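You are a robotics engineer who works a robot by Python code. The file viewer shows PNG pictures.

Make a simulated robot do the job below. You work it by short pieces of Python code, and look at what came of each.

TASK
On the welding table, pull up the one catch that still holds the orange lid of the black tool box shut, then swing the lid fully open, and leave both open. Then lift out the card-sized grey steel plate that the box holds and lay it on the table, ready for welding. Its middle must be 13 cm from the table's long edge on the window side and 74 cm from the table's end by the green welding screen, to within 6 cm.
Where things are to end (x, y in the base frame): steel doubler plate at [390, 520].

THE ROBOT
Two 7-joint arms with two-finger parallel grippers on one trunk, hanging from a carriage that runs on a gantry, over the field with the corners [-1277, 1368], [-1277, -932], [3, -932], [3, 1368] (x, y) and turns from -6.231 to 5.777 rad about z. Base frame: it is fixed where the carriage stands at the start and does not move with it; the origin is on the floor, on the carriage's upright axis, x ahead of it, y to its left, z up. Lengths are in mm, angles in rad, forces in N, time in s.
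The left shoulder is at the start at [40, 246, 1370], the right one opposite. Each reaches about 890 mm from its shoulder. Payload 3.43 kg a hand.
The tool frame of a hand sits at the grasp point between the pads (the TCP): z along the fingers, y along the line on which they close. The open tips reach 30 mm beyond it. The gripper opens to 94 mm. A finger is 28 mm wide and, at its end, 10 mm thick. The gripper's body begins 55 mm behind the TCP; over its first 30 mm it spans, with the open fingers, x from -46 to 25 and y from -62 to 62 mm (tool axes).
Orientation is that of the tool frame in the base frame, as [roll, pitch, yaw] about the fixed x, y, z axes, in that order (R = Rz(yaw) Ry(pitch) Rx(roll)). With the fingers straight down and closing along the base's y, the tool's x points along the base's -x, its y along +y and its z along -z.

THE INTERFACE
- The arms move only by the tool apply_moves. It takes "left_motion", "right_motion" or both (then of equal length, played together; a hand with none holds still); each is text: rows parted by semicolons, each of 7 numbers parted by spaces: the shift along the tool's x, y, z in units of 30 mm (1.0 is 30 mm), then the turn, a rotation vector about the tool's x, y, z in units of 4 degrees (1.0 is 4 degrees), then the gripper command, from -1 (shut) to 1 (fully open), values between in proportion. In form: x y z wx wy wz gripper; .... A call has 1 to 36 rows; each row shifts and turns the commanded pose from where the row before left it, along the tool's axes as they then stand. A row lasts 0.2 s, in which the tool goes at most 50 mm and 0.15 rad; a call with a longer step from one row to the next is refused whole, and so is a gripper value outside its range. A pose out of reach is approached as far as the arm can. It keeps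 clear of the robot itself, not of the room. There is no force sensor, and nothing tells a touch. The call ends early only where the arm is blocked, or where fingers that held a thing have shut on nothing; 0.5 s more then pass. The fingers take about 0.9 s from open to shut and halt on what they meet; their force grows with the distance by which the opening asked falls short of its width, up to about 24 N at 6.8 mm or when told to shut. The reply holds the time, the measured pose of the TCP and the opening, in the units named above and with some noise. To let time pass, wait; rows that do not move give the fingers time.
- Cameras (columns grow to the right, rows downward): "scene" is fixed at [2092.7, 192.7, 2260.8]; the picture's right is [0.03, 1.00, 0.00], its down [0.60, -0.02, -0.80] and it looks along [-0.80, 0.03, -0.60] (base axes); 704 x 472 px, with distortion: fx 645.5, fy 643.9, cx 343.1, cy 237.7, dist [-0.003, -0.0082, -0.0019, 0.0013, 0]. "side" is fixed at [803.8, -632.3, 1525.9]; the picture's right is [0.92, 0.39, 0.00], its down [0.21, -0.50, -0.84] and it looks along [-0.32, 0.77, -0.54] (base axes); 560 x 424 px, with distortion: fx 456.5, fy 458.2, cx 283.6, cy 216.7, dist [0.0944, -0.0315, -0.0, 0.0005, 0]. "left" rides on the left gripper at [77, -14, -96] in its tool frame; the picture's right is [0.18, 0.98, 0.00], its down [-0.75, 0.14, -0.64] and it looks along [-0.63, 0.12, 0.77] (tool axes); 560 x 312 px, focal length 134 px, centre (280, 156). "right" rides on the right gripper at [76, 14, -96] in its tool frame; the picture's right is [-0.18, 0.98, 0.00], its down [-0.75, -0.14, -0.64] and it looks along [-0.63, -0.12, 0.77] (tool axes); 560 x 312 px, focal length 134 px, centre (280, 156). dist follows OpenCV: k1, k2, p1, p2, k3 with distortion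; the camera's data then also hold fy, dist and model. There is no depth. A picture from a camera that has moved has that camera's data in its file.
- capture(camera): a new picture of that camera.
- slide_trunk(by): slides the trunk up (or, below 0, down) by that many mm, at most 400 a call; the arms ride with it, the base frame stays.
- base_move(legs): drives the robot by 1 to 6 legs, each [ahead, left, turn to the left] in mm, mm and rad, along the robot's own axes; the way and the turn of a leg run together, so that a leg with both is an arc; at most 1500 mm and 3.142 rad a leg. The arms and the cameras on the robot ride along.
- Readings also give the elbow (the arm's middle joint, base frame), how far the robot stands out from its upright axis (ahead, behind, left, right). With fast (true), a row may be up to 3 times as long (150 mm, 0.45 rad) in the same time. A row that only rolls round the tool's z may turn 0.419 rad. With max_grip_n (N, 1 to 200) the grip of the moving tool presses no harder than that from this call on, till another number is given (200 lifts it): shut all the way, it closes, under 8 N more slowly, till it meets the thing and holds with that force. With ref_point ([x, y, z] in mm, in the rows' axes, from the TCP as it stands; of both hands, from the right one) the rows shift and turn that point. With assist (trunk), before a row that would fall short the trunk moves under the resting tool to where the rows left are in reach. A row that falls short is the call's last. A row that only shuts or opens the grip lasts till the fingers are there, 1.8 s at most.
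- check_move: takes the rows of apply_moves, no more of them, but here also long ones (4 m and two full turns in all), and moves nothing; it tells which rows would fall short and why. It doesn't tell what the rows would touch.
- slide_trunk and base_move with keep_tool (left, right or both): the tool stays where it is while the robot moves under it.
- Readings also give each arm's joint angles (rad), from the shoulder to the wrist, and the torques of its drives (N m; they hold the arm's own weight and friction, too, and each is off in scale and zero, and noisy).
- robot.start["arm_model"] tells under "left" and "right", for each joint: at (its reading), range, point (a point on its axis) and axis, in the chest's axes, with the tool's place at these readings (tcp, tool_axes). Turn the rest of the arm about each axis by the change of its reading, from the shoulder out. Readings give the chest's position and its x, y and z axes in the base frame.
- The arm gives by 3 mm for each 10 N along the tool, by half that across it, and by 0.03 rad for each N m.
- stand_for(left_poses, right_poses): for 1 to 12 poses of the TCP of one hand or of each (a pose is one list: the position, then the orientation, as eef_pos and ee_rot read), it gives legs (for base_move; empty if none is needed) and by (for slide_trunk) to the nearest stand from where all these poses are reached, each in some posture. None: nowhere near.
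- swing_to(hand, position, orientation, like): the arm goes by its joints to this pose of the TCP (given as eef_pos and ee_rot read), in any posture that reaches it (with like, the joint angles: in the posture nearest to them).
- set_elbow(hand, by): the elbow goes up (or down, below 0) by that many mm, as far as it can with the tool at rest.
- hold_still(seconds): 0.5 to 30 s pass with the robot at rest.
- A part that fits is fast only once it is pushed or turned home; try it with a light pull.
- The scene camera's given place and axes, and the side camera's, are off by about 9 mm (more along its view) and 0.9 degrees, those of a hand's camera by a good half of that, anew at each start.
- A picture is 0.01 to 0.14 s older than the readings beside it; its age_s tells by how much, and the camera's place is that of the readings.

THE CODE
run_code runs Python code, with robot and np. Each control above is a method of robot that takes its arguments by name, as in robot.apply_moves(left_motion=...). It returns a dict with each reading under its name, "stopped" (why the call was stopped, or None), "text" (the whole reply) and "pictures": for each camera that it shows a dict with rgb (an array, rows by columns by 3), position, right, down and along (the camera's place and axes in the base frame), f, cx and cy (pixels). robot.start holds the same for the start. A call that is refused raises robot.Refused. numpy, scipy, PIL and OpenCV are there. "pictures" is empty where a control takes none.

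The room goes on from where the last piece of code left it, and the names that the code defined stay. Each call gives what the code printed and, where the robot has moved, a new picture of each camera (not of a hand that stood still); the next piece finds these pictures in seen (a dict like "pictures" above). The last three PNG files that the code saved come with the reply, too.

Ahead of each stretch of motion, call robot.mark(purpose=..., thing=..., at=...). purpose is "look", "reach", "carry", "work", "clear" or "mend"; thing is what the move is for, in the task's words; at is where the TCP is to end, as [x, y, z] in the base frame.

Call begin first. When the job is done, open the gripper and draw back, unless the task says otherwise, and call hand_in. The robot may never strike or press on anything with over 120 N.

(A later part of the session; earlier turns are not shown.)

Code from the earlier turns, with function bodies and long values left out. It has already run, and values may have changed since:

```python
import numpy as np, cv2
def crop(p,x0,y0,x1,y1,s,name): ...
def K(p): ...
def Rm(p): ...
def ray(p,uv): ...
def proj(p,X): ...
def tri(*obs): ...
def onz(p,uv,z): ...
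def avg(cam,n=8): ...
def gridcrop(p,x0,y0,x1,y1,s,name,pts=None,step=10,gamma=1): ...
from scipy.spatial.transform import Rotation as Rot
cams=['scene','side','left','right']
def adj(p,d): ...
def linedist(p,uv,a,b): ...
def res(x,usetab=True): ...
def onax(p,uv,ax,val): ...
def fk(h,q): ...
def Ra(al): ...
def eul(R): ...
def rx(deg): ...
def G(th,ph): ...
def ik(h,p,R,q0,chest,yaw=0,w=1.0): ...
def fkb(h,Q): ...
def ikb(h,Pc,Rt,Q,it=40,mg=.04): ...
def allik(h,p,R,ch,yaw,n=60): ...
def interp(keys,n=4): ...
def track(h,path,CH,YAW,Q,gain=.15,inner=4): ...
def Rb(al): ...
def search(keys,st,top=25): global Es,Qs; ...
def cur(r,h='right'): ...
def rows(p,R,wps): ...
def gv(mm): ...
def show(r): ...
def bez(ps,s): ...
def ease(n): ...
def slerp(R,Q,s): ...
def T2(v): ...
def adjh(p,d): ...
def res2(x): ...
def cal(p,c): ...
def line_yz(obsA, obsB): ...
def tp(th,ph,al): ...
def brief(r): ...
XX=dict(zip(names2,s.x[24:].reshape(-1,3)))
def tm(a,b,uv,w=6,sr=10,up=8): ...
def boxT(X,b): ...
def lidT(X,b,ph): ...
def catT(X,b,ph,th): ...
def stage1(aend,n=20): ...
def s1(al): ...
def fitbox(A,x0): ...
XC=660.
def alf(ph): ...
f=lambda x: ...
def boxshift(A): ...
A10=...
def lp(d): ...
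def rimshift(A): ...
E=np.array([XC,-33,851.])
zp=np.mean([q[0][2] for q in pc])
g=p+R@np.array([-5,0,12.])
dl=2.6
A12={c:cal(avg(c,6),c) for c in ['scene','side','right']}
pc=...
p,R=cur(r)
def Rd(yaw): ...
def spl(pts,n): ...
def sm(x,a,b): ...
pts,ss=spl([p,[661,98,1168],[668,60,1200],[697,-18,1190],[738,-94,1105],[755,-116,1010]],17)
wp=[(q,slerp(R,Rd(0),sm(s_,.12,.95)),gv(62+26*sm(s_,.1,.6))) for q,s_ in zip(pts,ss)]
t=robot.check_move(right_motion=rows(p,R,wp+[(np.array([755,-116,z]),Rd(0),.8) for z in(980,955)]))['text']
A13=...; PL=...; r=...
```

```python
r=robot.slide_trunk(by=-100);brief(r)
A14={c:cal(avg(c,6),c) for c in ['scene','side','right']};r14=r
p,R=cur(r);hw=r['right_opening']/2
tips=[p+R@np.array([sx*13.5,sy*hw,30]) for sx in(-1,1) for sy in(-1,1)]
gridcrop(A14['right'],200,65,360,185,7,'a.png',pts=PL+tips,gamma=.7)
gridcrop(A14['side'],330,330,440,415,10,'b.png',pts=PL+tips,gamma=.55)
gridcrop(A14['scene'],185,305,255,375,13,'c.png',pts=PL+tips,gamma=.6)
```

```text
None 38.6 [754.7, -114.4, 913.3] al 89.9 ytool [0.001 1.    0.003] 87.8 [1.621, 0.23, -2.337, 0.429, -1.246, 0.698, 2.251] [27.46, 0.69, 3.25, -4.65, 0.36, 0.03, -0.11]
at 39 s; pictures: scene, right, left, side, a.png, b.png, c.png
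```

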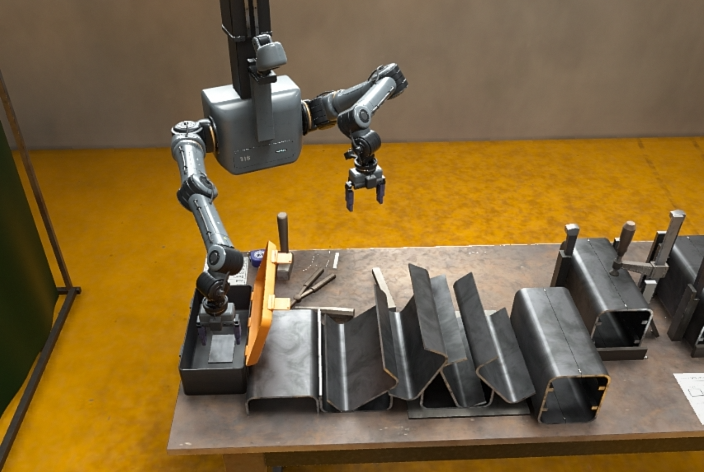

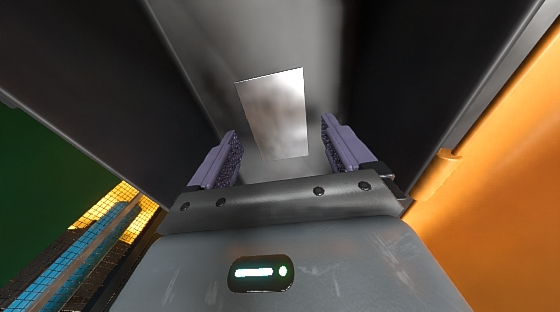

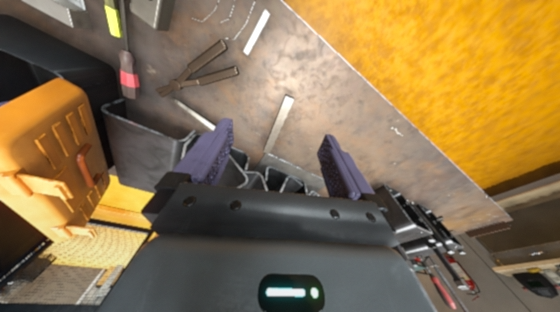

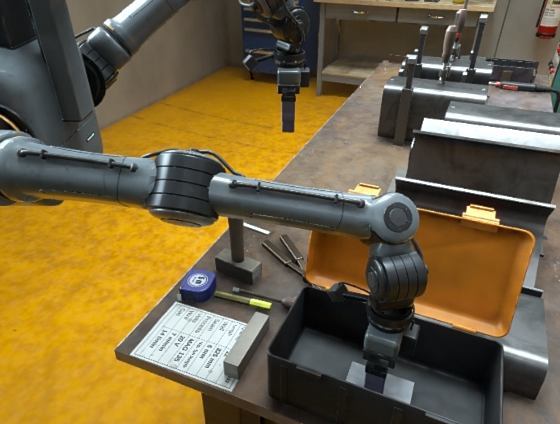

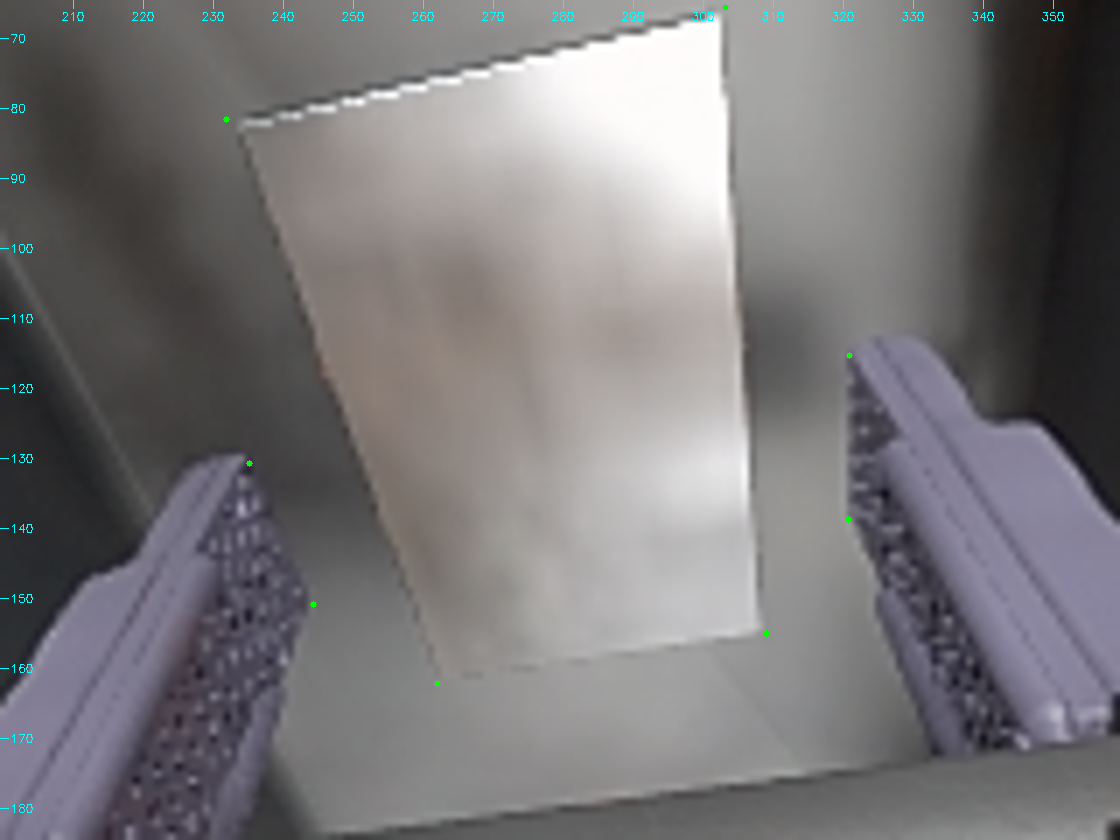

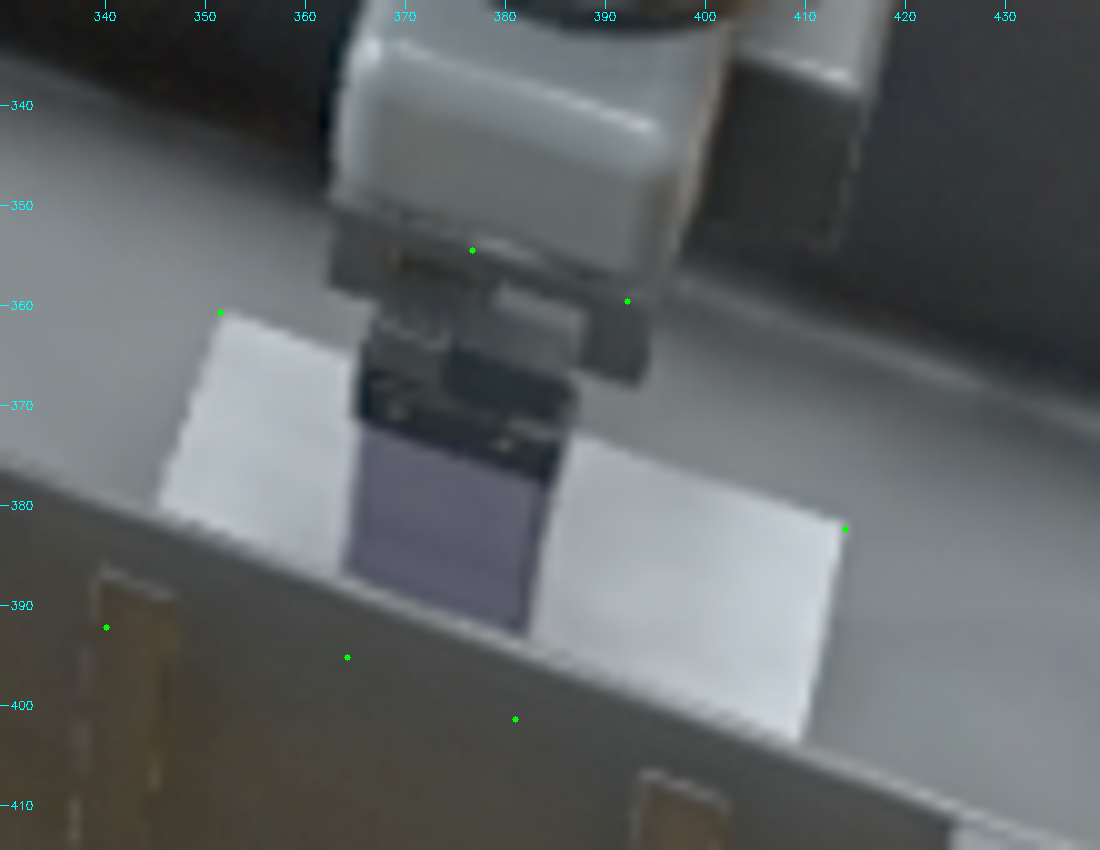

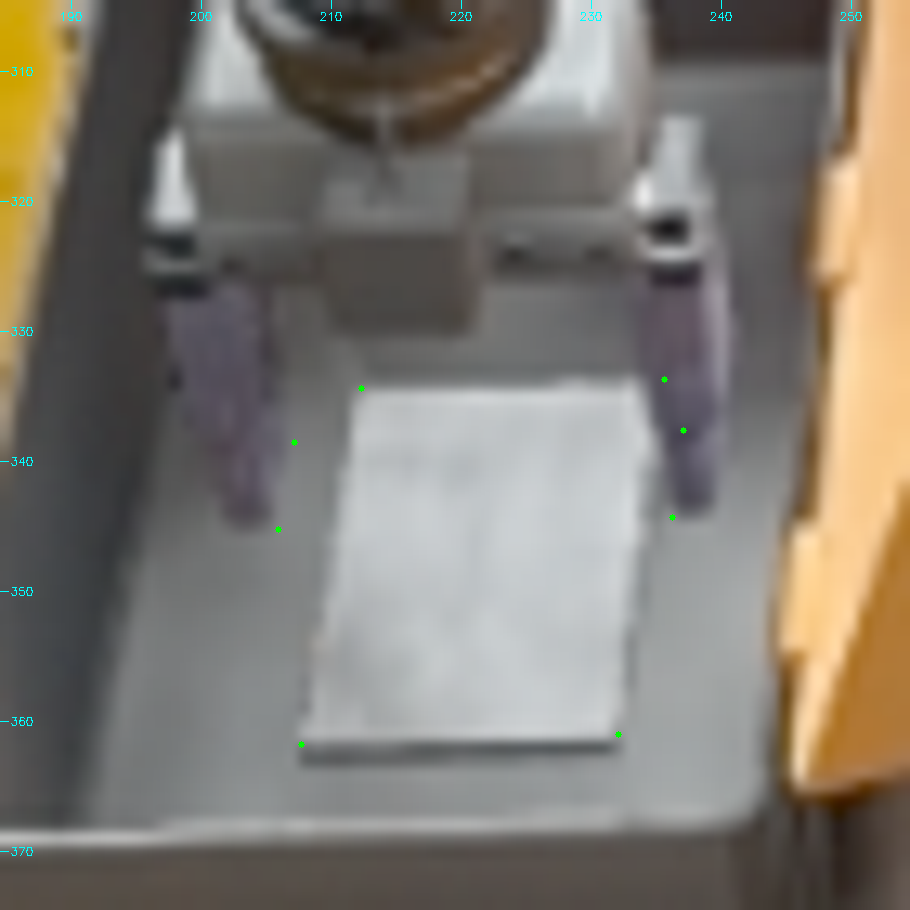

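```python
cs=[(233.6,82.0),(302.8,66.2),(308.2,154.8),(262.6,161.8)];c13=[(249.8,68.5),(294,58.2),(300.2,124),(267,129.7)];csn=[(212.1,334.3),(234.9,333.8),(231.9,361.3),(207.7,361.6)]
for a,b,c in zip(cs,c13,csn):print(tri((A14['right'],a),(A13['right'],b),(A14['scene'],c)))
q=np.array([755.7,-116,882.3])
wp=[(p+(q-p)*np.array([min(1,1.6*s_),min(1,1.6*s_),s_]),slerp(R,Rd(0),s_),gv(88-5*s_)) for s_ in(.22,.52,.78,.93,1)]
t=robot.check_move(right_motion=rows(p,R,wp))['text'];print(t)
if 'every row' in t:
    r=robot.apply_moves(right_motion=rows(p,R,wp));brief(r)
    A15={c:cal(avg(c,6),c) for c in ['scene','side','right']};r15=r
    p,R=cur(r);hw=r['right_opening']/2
    tips=[p+R@np.array([sx*13.5,sy*hw,30]) for sx in(-1,1) for sy in(-1,1)]
    gridcrop(A15['right'],200,65,360,185,7,'a.png',pts=PL+tips,gamma=.7)
    gridcrop(A15['scene'],185,305,255,375,13,'c.png',gamma=.6)
```

```text
(array([ 701.9, -150.3,  859.8]), [1.0, 0.4, 1.2])
(array([701.9, -81.8, 859.9]), [0.6, 0.8, 1.2])
(array([811. , -81.7, 858.2]), [0.5, 0.4, 0.2])
(array([ 810.3, -150.4,  859.2]), [0.5, 0.3, 0.6])
every row is in reach
None 40.0 [753.3, -115.4, 882.2] al 90.0 ytool [-0.002  1.    -0.001] 84.4 [1.56, 0.201, -2.41, 0.375, -1.169, 0.761, 2.292] [23.86, 0.51, 2.09, -4.67, 1.15, -0.29, 0.0]
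at 40 s; pictures: scene, right, side, a.png, c.png
```

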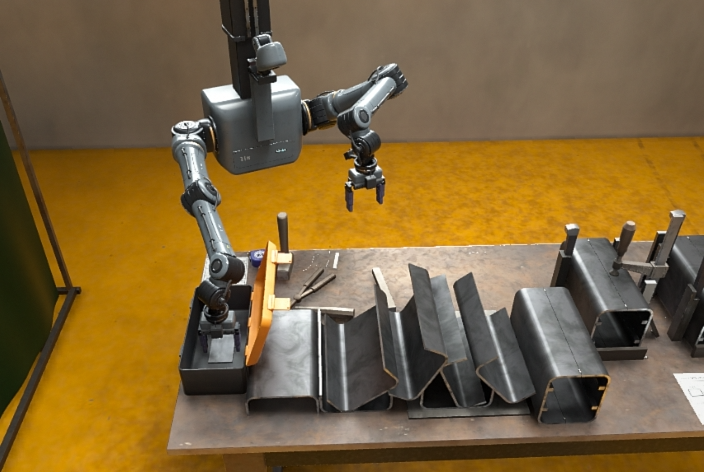

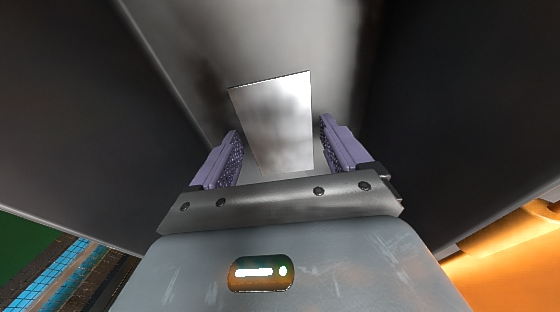

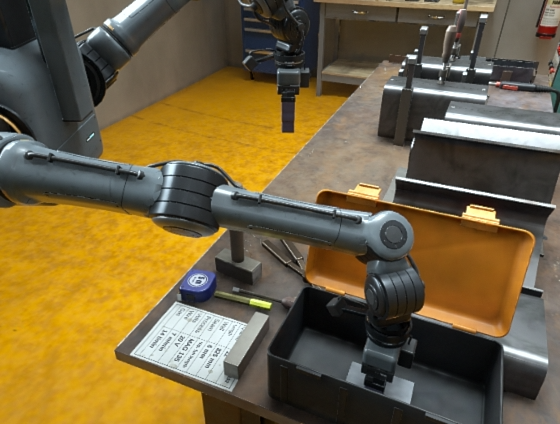

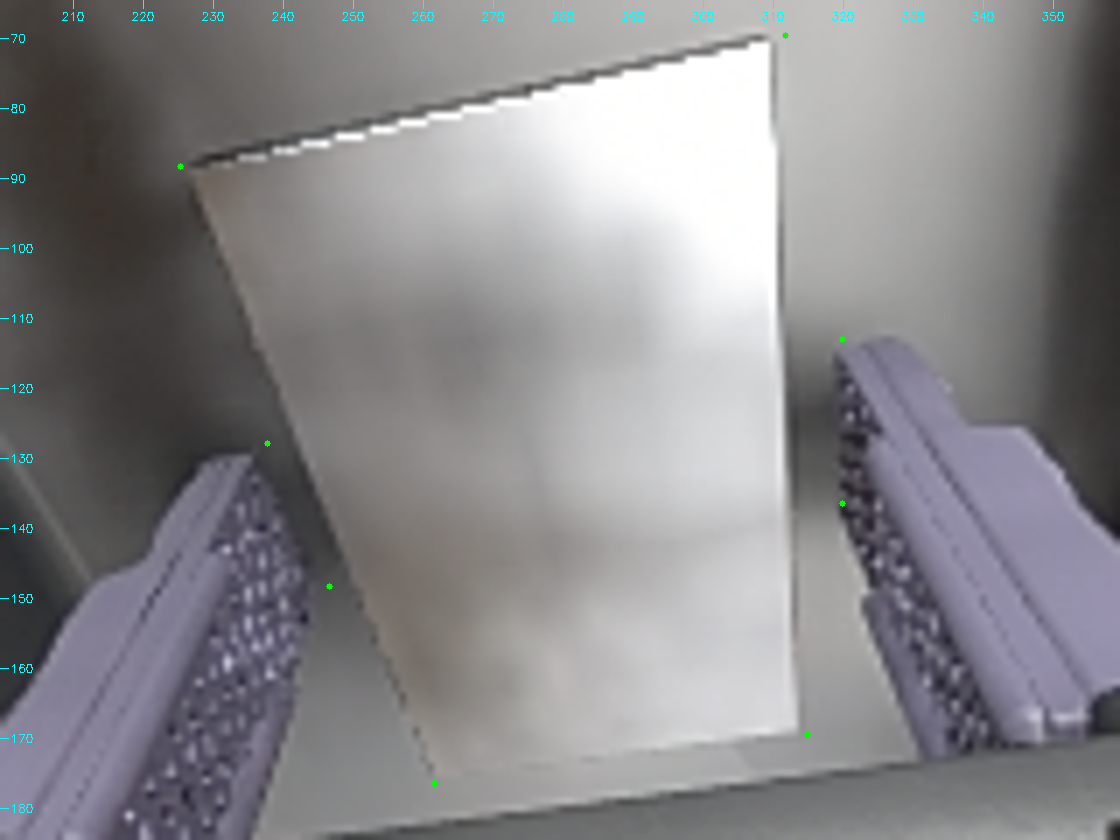

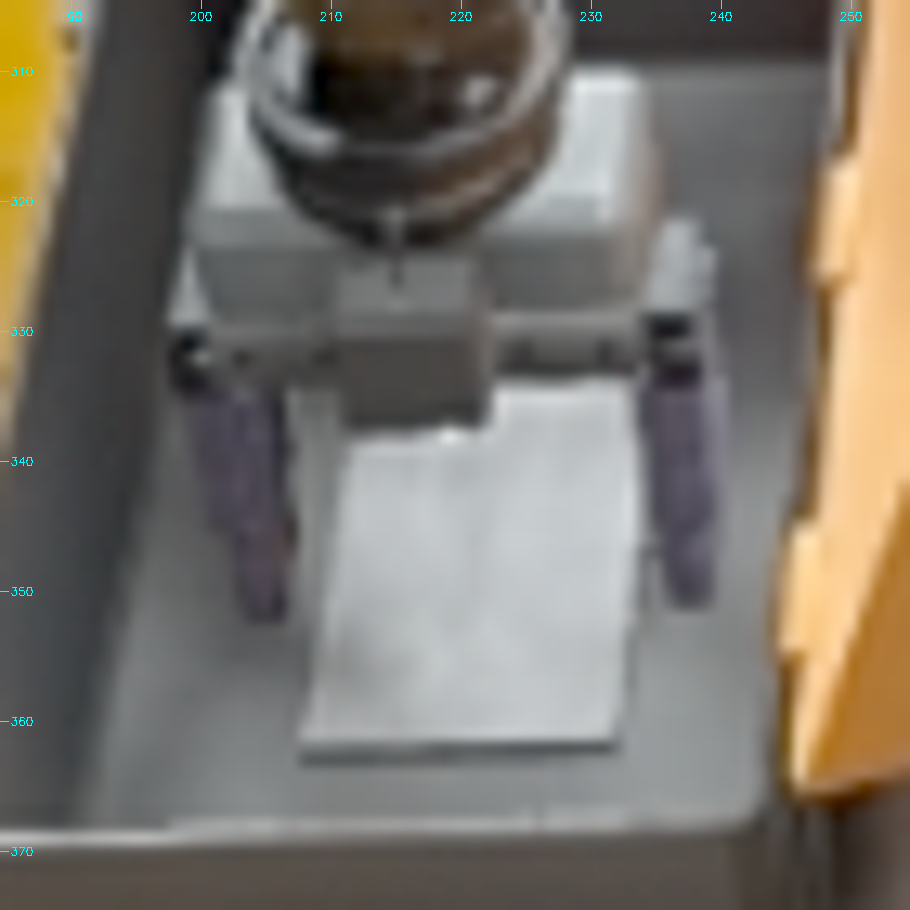

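```python
p14,R14=cur(r14);off=R14.T@(A14['right']['position']-p14);print(off,A15['right']['position']-R@off)
r=robot.apply_moves(right_motion=rows(p,R,[(p,R,-1)]),max_grip_n=200);brief(r);rg_=r
if 64<r['right_opening']<73:
    p,R=cur(r)
    robot.mark(purpose='carry',thing='the grey steel plate',at=[400,519,881])
    r=robot.apply_moves(right_motion=rows(p,R,[(p+[0,0,z],R,-1) for z in(4,14,26,32)]));brief(r)
A16={c:cal(avg(c,6),c) for c in ['scene','side','right']};r16=r
gridcrop(A16['right'],200,65,360,185,7,'a.png',gamma=.7)
gridcrop(A16['scene'],185,305,255,375,13,'c.png',gamma=.6)
gridcrop(A16['scene'],330,190,704,400,3,'b.png',pts=[[400+x,519+y,851] for x in(-55,55) for y in(-35,35)],step=20)
print('clamp',tri((A16['scene'],(572,227)),(A16['side'],(412,57))),'steel',tri((A16['scene'],(408.5,263)),(A16['side'],(423,119))))
```

```text
[ 72.901  13.988 -94.893] [ 754.653 -116.539  884.266]
None 41.2 [755.3, -114.4, 883.8] al 90.0 ytool [-0.002  1.    -0.001] 69.8 [1.559, 0.197, -2.419, 0.372, -1.164, 0.77, 2.297] [23.21, 1.52, 2.22, -4.13, -0.1, -0.36, -0.08]
None 42.5 [754.5, -115.5, 912.5] al 90.0 ytool [-0.002  1.    -0.001] 69.8 [1.613, 0.211, -2.386, 0.4, -1.234, 0.747, 2.253] [30.11, 0.5, 2.71, -6.43, 0.39, 0.14, -0.11]
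clamp (array([ 586.8,  919.6, 1144.5]), [1.5, 1.5]) steel (array([ 704.5,  427.3, 1128.1]), [6.1, 6.1])
at 42 s; pictures: scene, right, side, a.png, c.png, b.png
```

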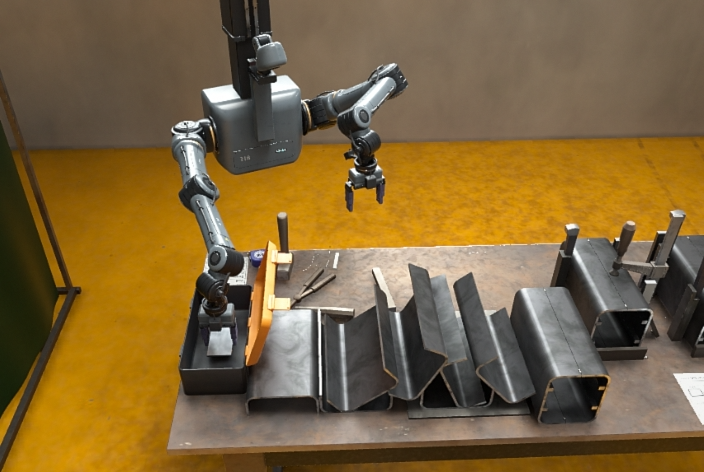

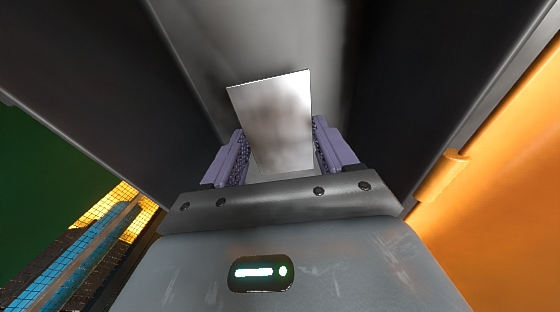

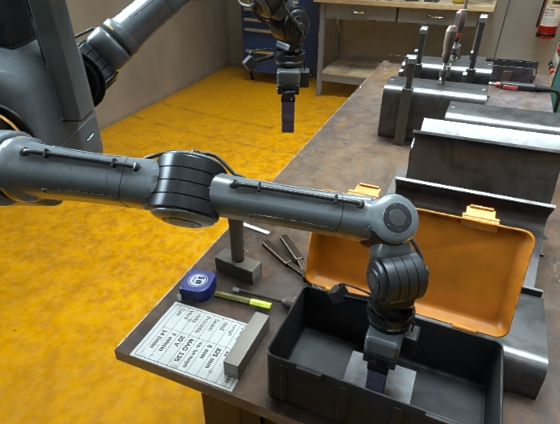

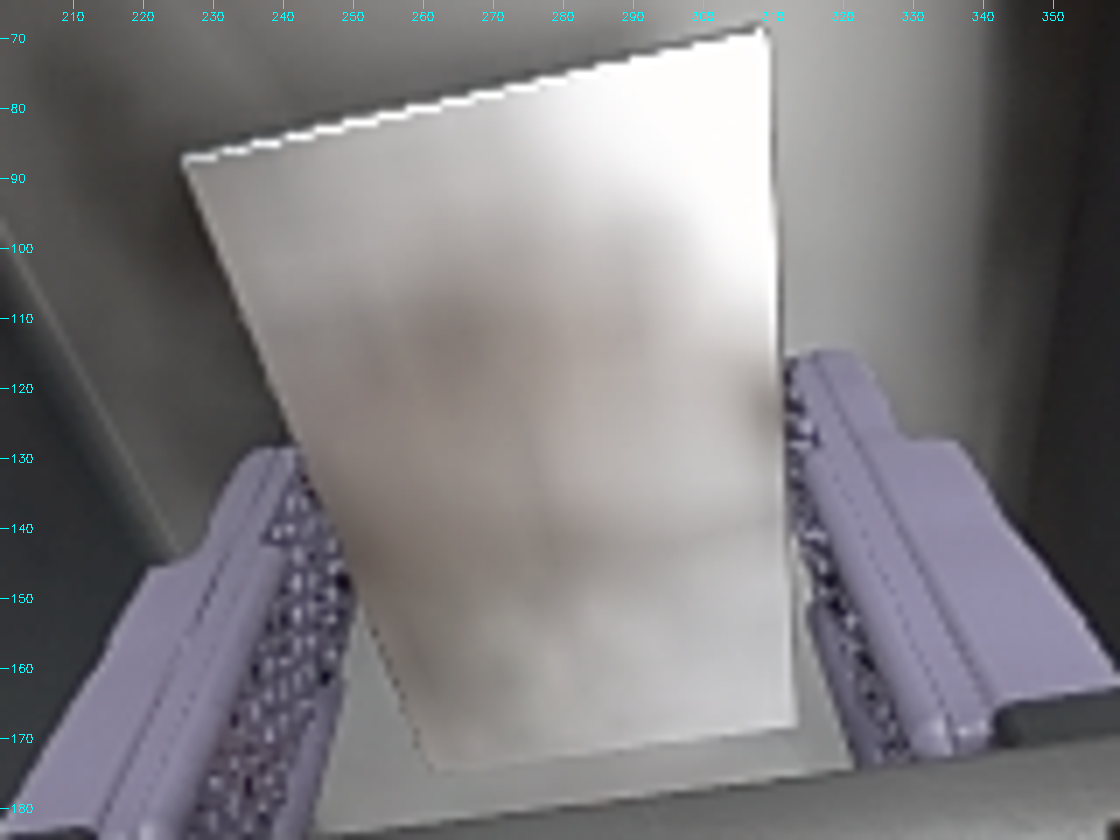

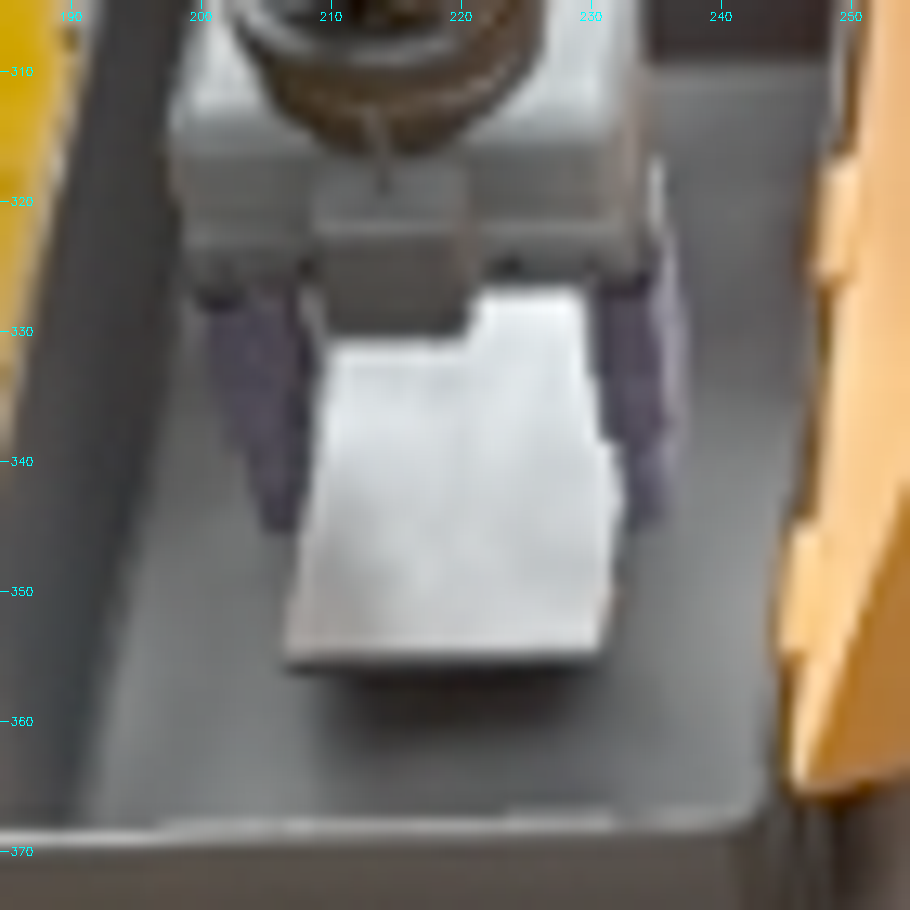

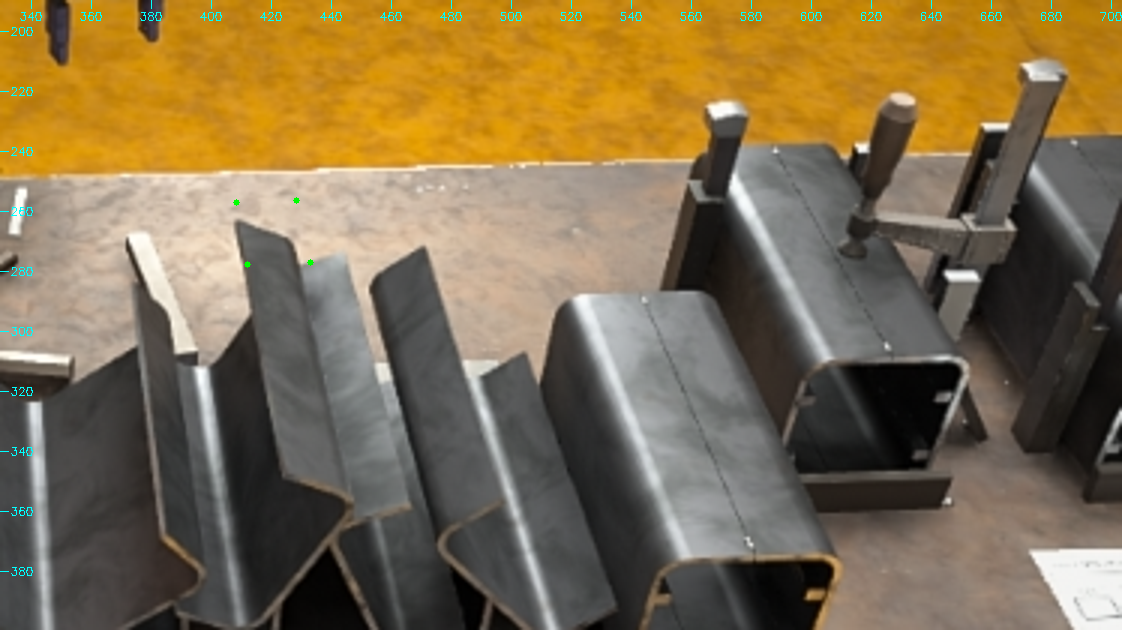

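```python
p,R=cur(r)
pts,ss=spl([p,[751,-116,1010],[690,-105,1120],[595,-58,1192],[520,10,1208]],15)
wp=[(q,Rd(0),-1) for q in pts]
t=robot.check_move(right_motion=rows(p,R,wp))['text'];print(t)
ch=np.array([r['chest position']])
Q,E_=track('right',[(w[0],w[1]) for w in wp],ch,np.array([.382]),np.array([r['right_joint angles']]))
el=lambda Q,ch:(Rot.from_euler('z',.382).apply(fkb('right',Q)[2][:,3])+ch).round()
print(Q[0,-1],E_.max(),el(Q[0],ch)[-1])
pts2,_=spl([[520,470,1208],[440,505,1100],[403,518,980],[400,519,881]],12)
Q2,E2=track('right',[(q,Rd(0)) for q in pts2],ch+[0,460,0],np.array([.382]),Q[:,-1]);print(np.c_[Q2[0].round(2),el(Q2[0],ch+[0,460,0]),E2[0].round()])
```

```text
every row is in reach
[ 2.447  0.318 -2.136  1.518 -1.426  0.831  2.962] 13.000166113687458 [ 367. -247. 1458.]
[[   2.44    0.32   -2.13    1.52   -1.43    0.83    2.96  369.    213.   1456.     49.  ]
 [   2.41    0.37   -2.08    1.53   -1.43    0.8     2.96  378.    201.   1447.    109.  ]
 [   2.06    0.47   -1.58    1.57   -1.43    0.46    2.96  435.    194.   1364.     58.  ]
 [   2.23    0.41   -1.93    1.6    -1.43    0.67    2.96  413.    202.   1403.    136.  ]
 [   1.85    0.49   -1.45    1.63   -1.43    0.34    2.96  457.    196.   1306.     84.  ]
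 [   1.78    0.43   -1.48    1.63   -1.43    0.3     2.96  462.    217.   1283.     85.  ]
 [   1.62    0.44   -1.39    1.65   -1.43    0.19    2.96  468.    214.   1237.     94.  ]
 [   1.74    0.45   -1.7     1.71   -1.43    0.28    2.96  466.    213.   1263.    102.  ]
 [   1.58    0.48   -1.62    1.73   -1.43    0.13    2.96  469.    203.   1216.     99.  ]
 [   1.48    0.45   -1.59    1.7    -1.43    0.05    2.96  468.    211.   1185.     88.  ]
 [   1.37    0.46   -1.54    1.7    -1.43   -0.07    2.96  463.    207.   1152.     81.  ]
 [   1.32    0.46   -1.51    1.69   -1.43   -0.12    2.96  460.    206.   1136.     77.  ]]
at 42 s; pictures: scene, side
```

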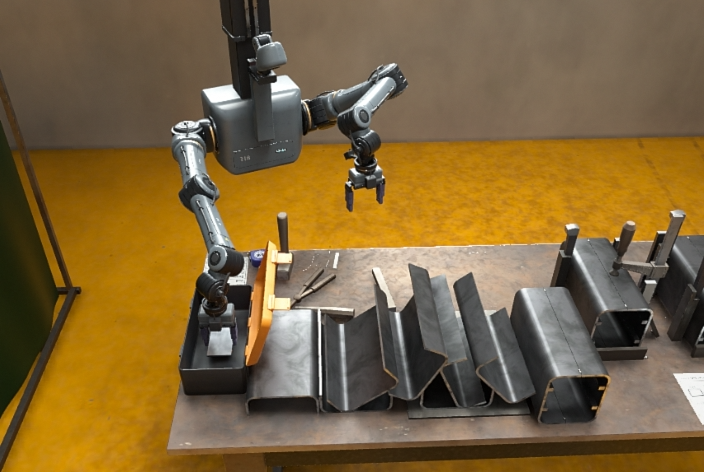

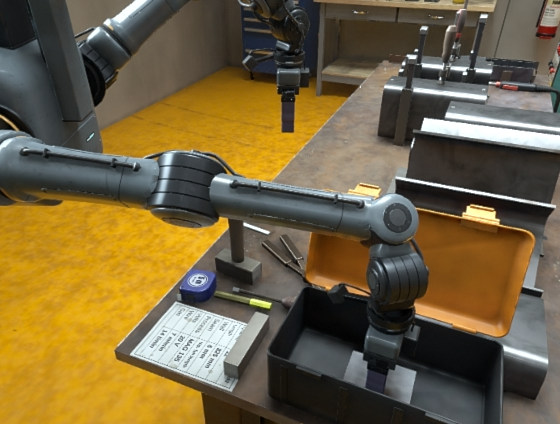

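```python
DY=480
wp=[(q,Rd(50*sm(s_,.35,1)),-1) for q,s_ in zip(pts,ss)]
t=robot.check_move(right_motion=rows(p,R,wp))['text'];print(t)
Q,E_=track('right',[(w[0],w[1]) for w in wp],ch,np.array([.382]),np.array([r['right_joint angles']]))
pts2,s2=spl([[520,10+DY,1208],[440,510,1100],[403,518,980],[400,519,881]],12)
Q2,E2=track('right',[(q,Rd(50+40*sm(s_,0,.7))) for q,s_ in zip(pts2,s2)],ch+[0,DY,0],np.array([.382]),Q[:,-1]);print(E_.max());print(np.c_[Q2[0].round(2),el(Q2[0],ch+[0,DY,0]),E2[0].round()])
if 'every row' in t and E2.max()<3:
    r=robot.apply_moves(right_motion=rows(p,R,wp));brief(r)
    A17={c:cal(avg(c,3),c) for c in ['right']}
    sl=[tm(A16['right'],A17['right'],uv,w=5,sr=6) for uv in[(226,87),(309,69),(312.5,168)]];print(sl)
    gridcrop(A17['right'],200,65,360,185,7,'a.png',gamma=.7)
```

```text
every row is in reach
0.07343681550201676
[[   2.5     0.32   -2.2     1.61   -1.29    0.85    2.18  356.    229.   1468.      0.  ]
 [   2.47    0.35   -2.15    1.71   -1.26    0.8     2.2   364.    222.   1461.      0.  ]
 [   2.43    0.37   -2.1     1.81   -1.22    0.72    2.22  374.    218.   1451.      0.  ]
 [   2.38    0.38   -2.07    1.89   -1.19    0.65    2.22  385.    219.   1439.      0.  ]
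 [   2.32    0.38   -2.05    1.95   -1.16    0.58    2.2   397.    223.   1425.      0.  ]
 [   2.25    0.38   -2.04    2.     -1.13    0.49    2.16  408.    230.   1409.      0.  ]
 [   2.18    0.36   -2.04    2.03   -1.11    0.41    2.11  420.    240.   1391.      0.  ]
 [   2.11    0.35   -2.05    2.04   -1.09    0.32    2.04  431.    250.   1370.      0.  ]
 [   2.02    0.33   -2.07    2.03   -1.08    0.24    2.03  442.    259.   1345.      0.  ]
 [   1.93    0.32   -2.08    2.01   -1.08    0.15    2.02  451.    266.   1317.      0.  ]
 [   1.86    0.32   -2.08    1.98   -1.08    0.09    1.99  457.    271.   1293.      0.  ]
 [   1.81    0.32   -2.08    1.96   -1.09    0.05    1.98  460.    271.   1278.      0.  ]]
None 45.9 [520.2, 10.5, 1208.4] al 90.4 ytool [-0.765  0.644 -0.007] 69.8 [2.506, 0.288, -2.227, 1.555, -1.312, 0.881, 2.157] [20.06, 2.42, 6.63, -6.93, 0.27, 0.12, -0.13]
[(array([229.375,  88.125]), 0.23565877974033356), (array([308.  ,  70.25]), 0.6986045837402344), (array([313., 168.]), 0.8045644164085388)]
at 46 s; pictures: scene, right, side, a.png
```

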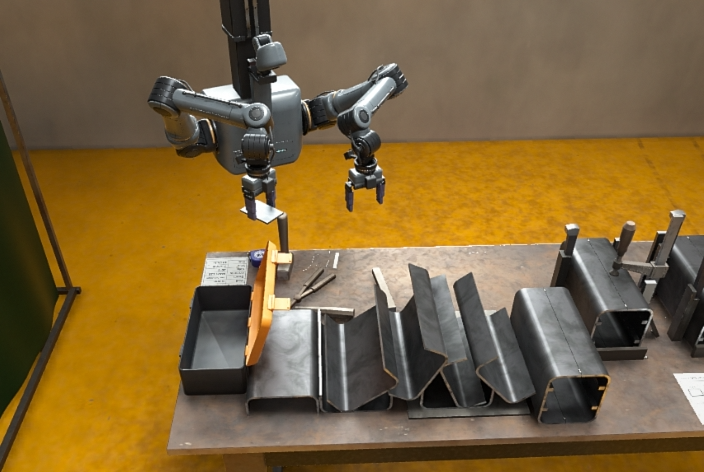

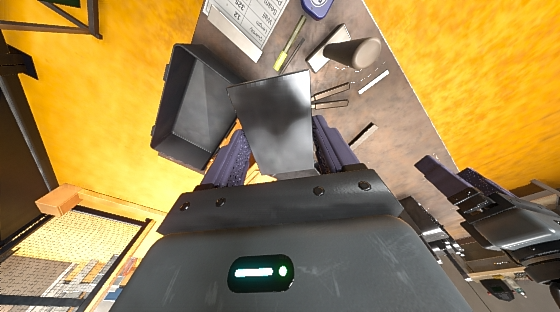

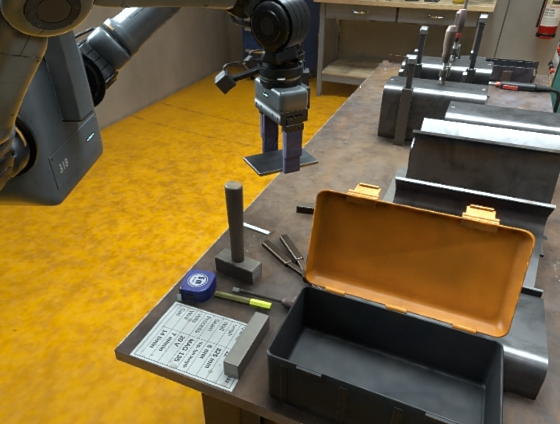

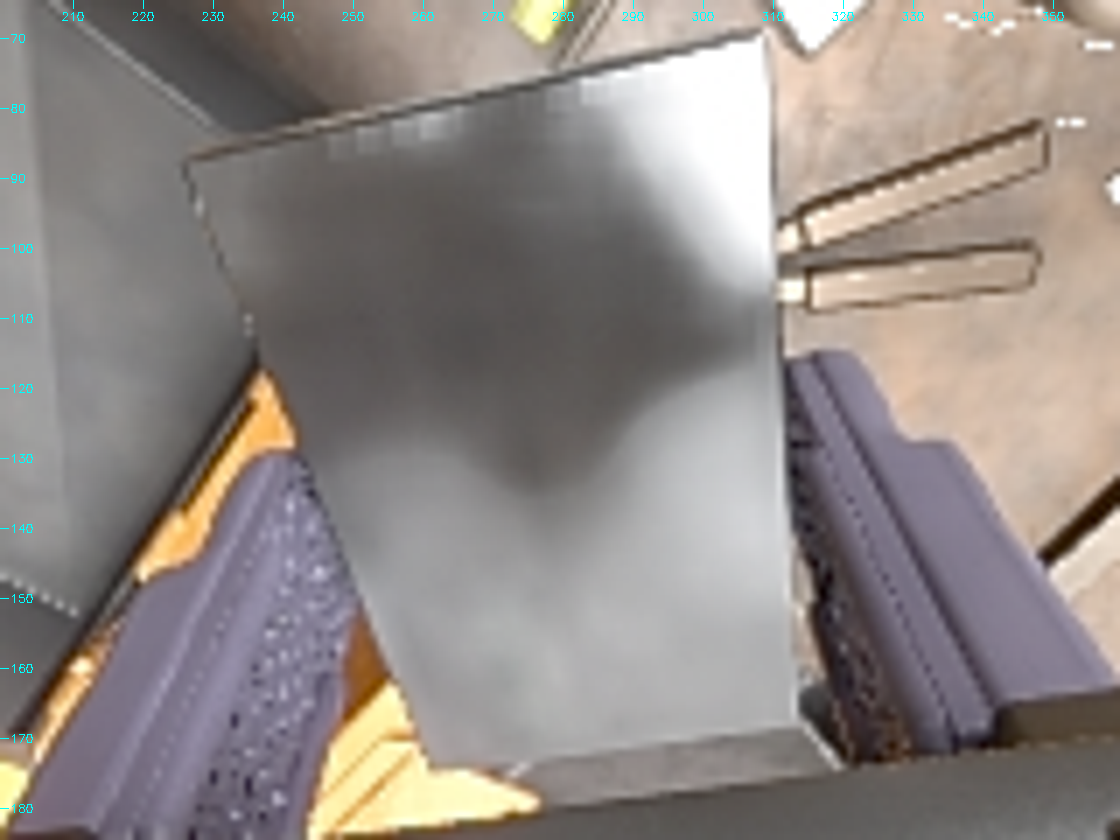

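```python
hd=r['robot x, y, heading'][2]
r=robot.base_move(legs=[[float(DY*np.sin(hd)-3*np.cos(hd)),float(DY*np.cos(hd)+3*np.sin(hd)),0]]);brief(r);print(r['robot x, y, heading'],r['left_eef_pos'])
A18={c:cal(avg(c,4),c) for c in cams};r18=r
TG=[[402+x,519+y,851] for x in(-35,35) for y in(-55,55)];ED=[[287,y,851] for y in range(200,900,100)]
gridcrop(A18['right'],150,0,500,220,3.4,'a.png',pts=TG+ED,step=20)
gridcrop(A18['side'],230,90,440,250,5,'b.png',pts=TG+ED,step=20)
```

```text
None 49.1 [517.9, 491.5, 1209.3] al 90.3 ytool [-0.762  0.647 -0.006] 69.8 [2.506, 0.29, -2.227, 1.555, -1.312, 0.881, 2.157] [20.37, 1.34, 6.65, -6.86, 0.27, 0.21, -0.17]
[-2.7, 439.0, 0.379] [404.5, 803.8, 1145.3]
at 49 s; pictures: scene, right, left, side, a.png, b.png
```

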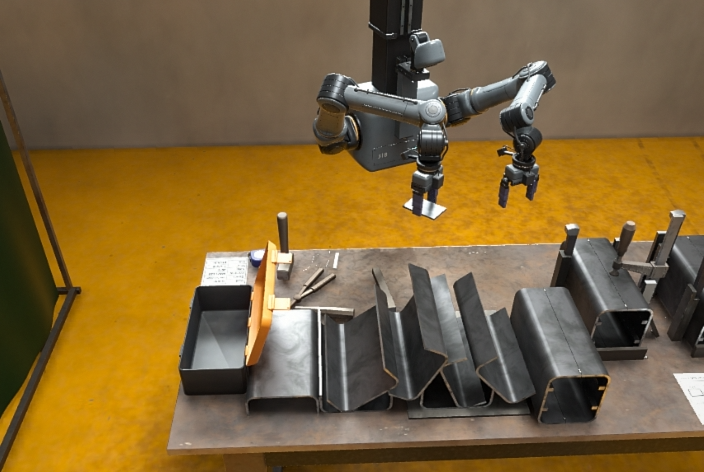

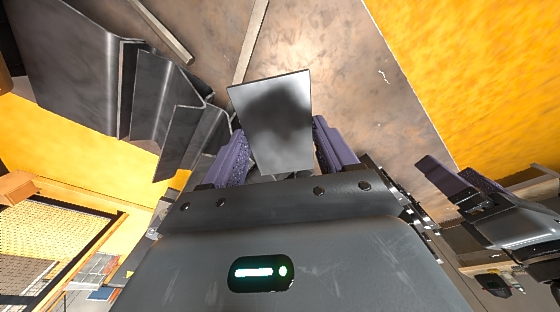

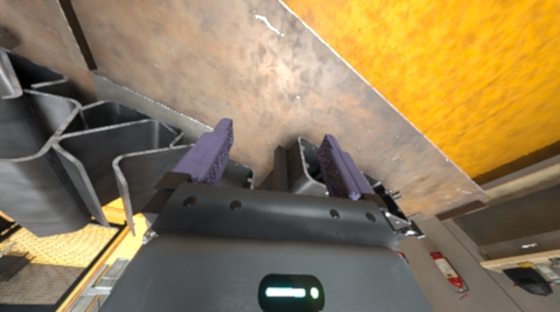

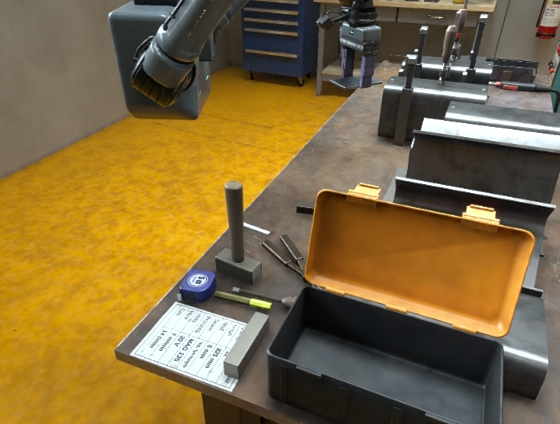

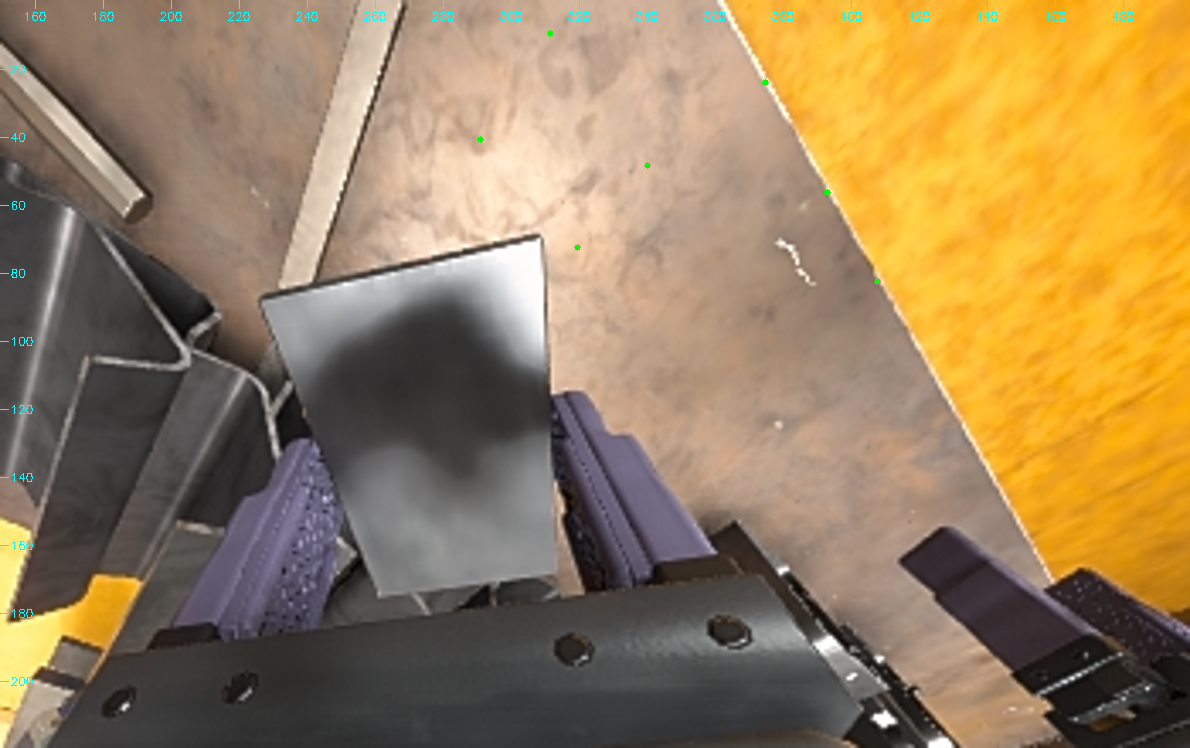

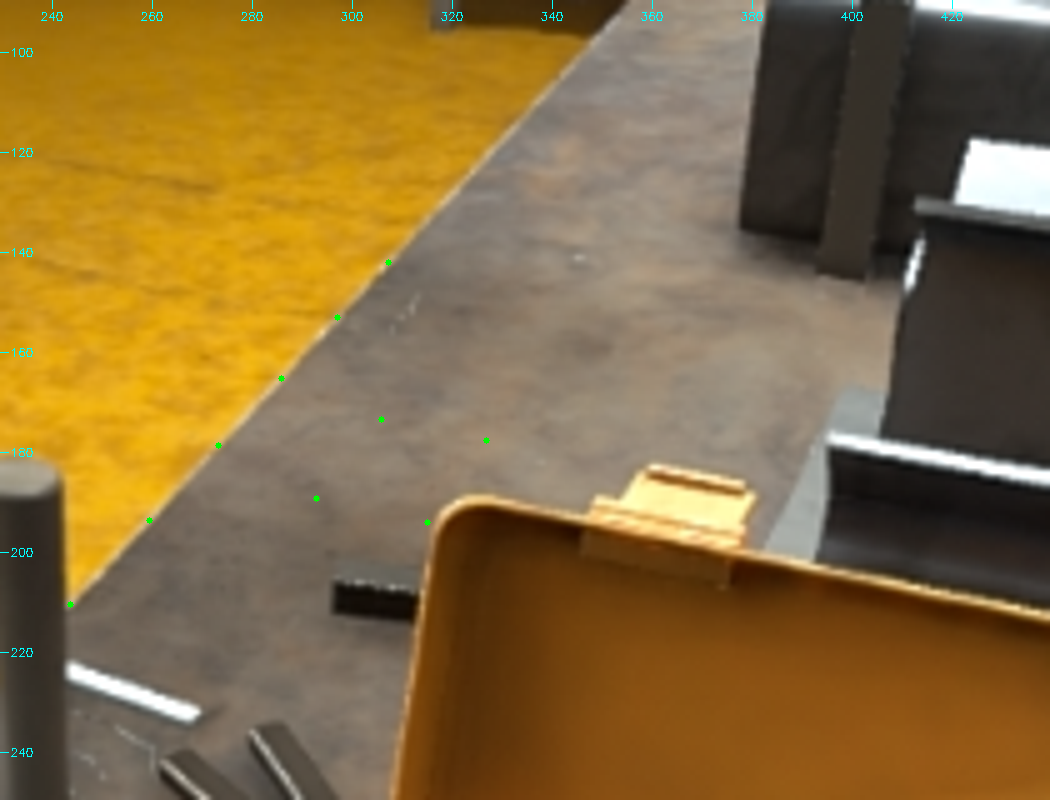

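```python
p,R=cur(r)
pts2,s2=spl([p,[442,510,1100],[406,518,985],[403,519,880]],13)
wp=[(q,slerp(R,Rd(90),sm(s_,0,.75)),-1) for q,s_ in zip(pts2,s2)][:-2]+[(np.array([403,519,z]),Rd(90),-1) for z in(899,888,882.5,880)]
print(np.array([w[0] for w in wp]).round()[-7:])
t=robot.check_move(right_motion=rows(p,R,wp))['text'];print(t)
if 'every row' in t:
    robot.mark(purpose='carry',thing='the grey steel plate',at=[403,519,880.5])
    r=robot.apply_moves(right_motion=rows(p,R,wp));brief(r);print(r['right_elbow'])
    A19={c:cal(avg(c,5),c) for c in ['scene','side','right']};r19=r
    print(A19['right']['position']-cur(r)[1]@off)
    gridcrop(A19['right'],200,65,360,185,7,'a.png',gamma=.7)
    gridcrop(A19['side'],270,140,350,210,12,'b.png',pts=[[403+x,520.5+y,851] for x in(-35,35) for y in(-55,55)])
```

```text
[[406. 518. 981.]
 [404. 519. 950.]
 [403. 519. 918.]
 [403. 519. 899.]
 [403. 519. 888.]
 [403. 519. 882.]
 [403. 519. 880.]]
every row is in reach
None 52.5 [404.8, 518.6, 880.2] al 89.8 ytool [-1.     0.    -0.001] 69.8 [1.929, 0.253, -2.239, 1.963, -0.916, 0.115, 2.011] [21.09, 2.48, 7.8, -0.21, 0.46, 0.04, -0.2]
[445.3, 287.4, 1311.2]
[404.175 519.109 880.968]
at 53 s; pictures: scene, right, side, a.png, b.png
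```

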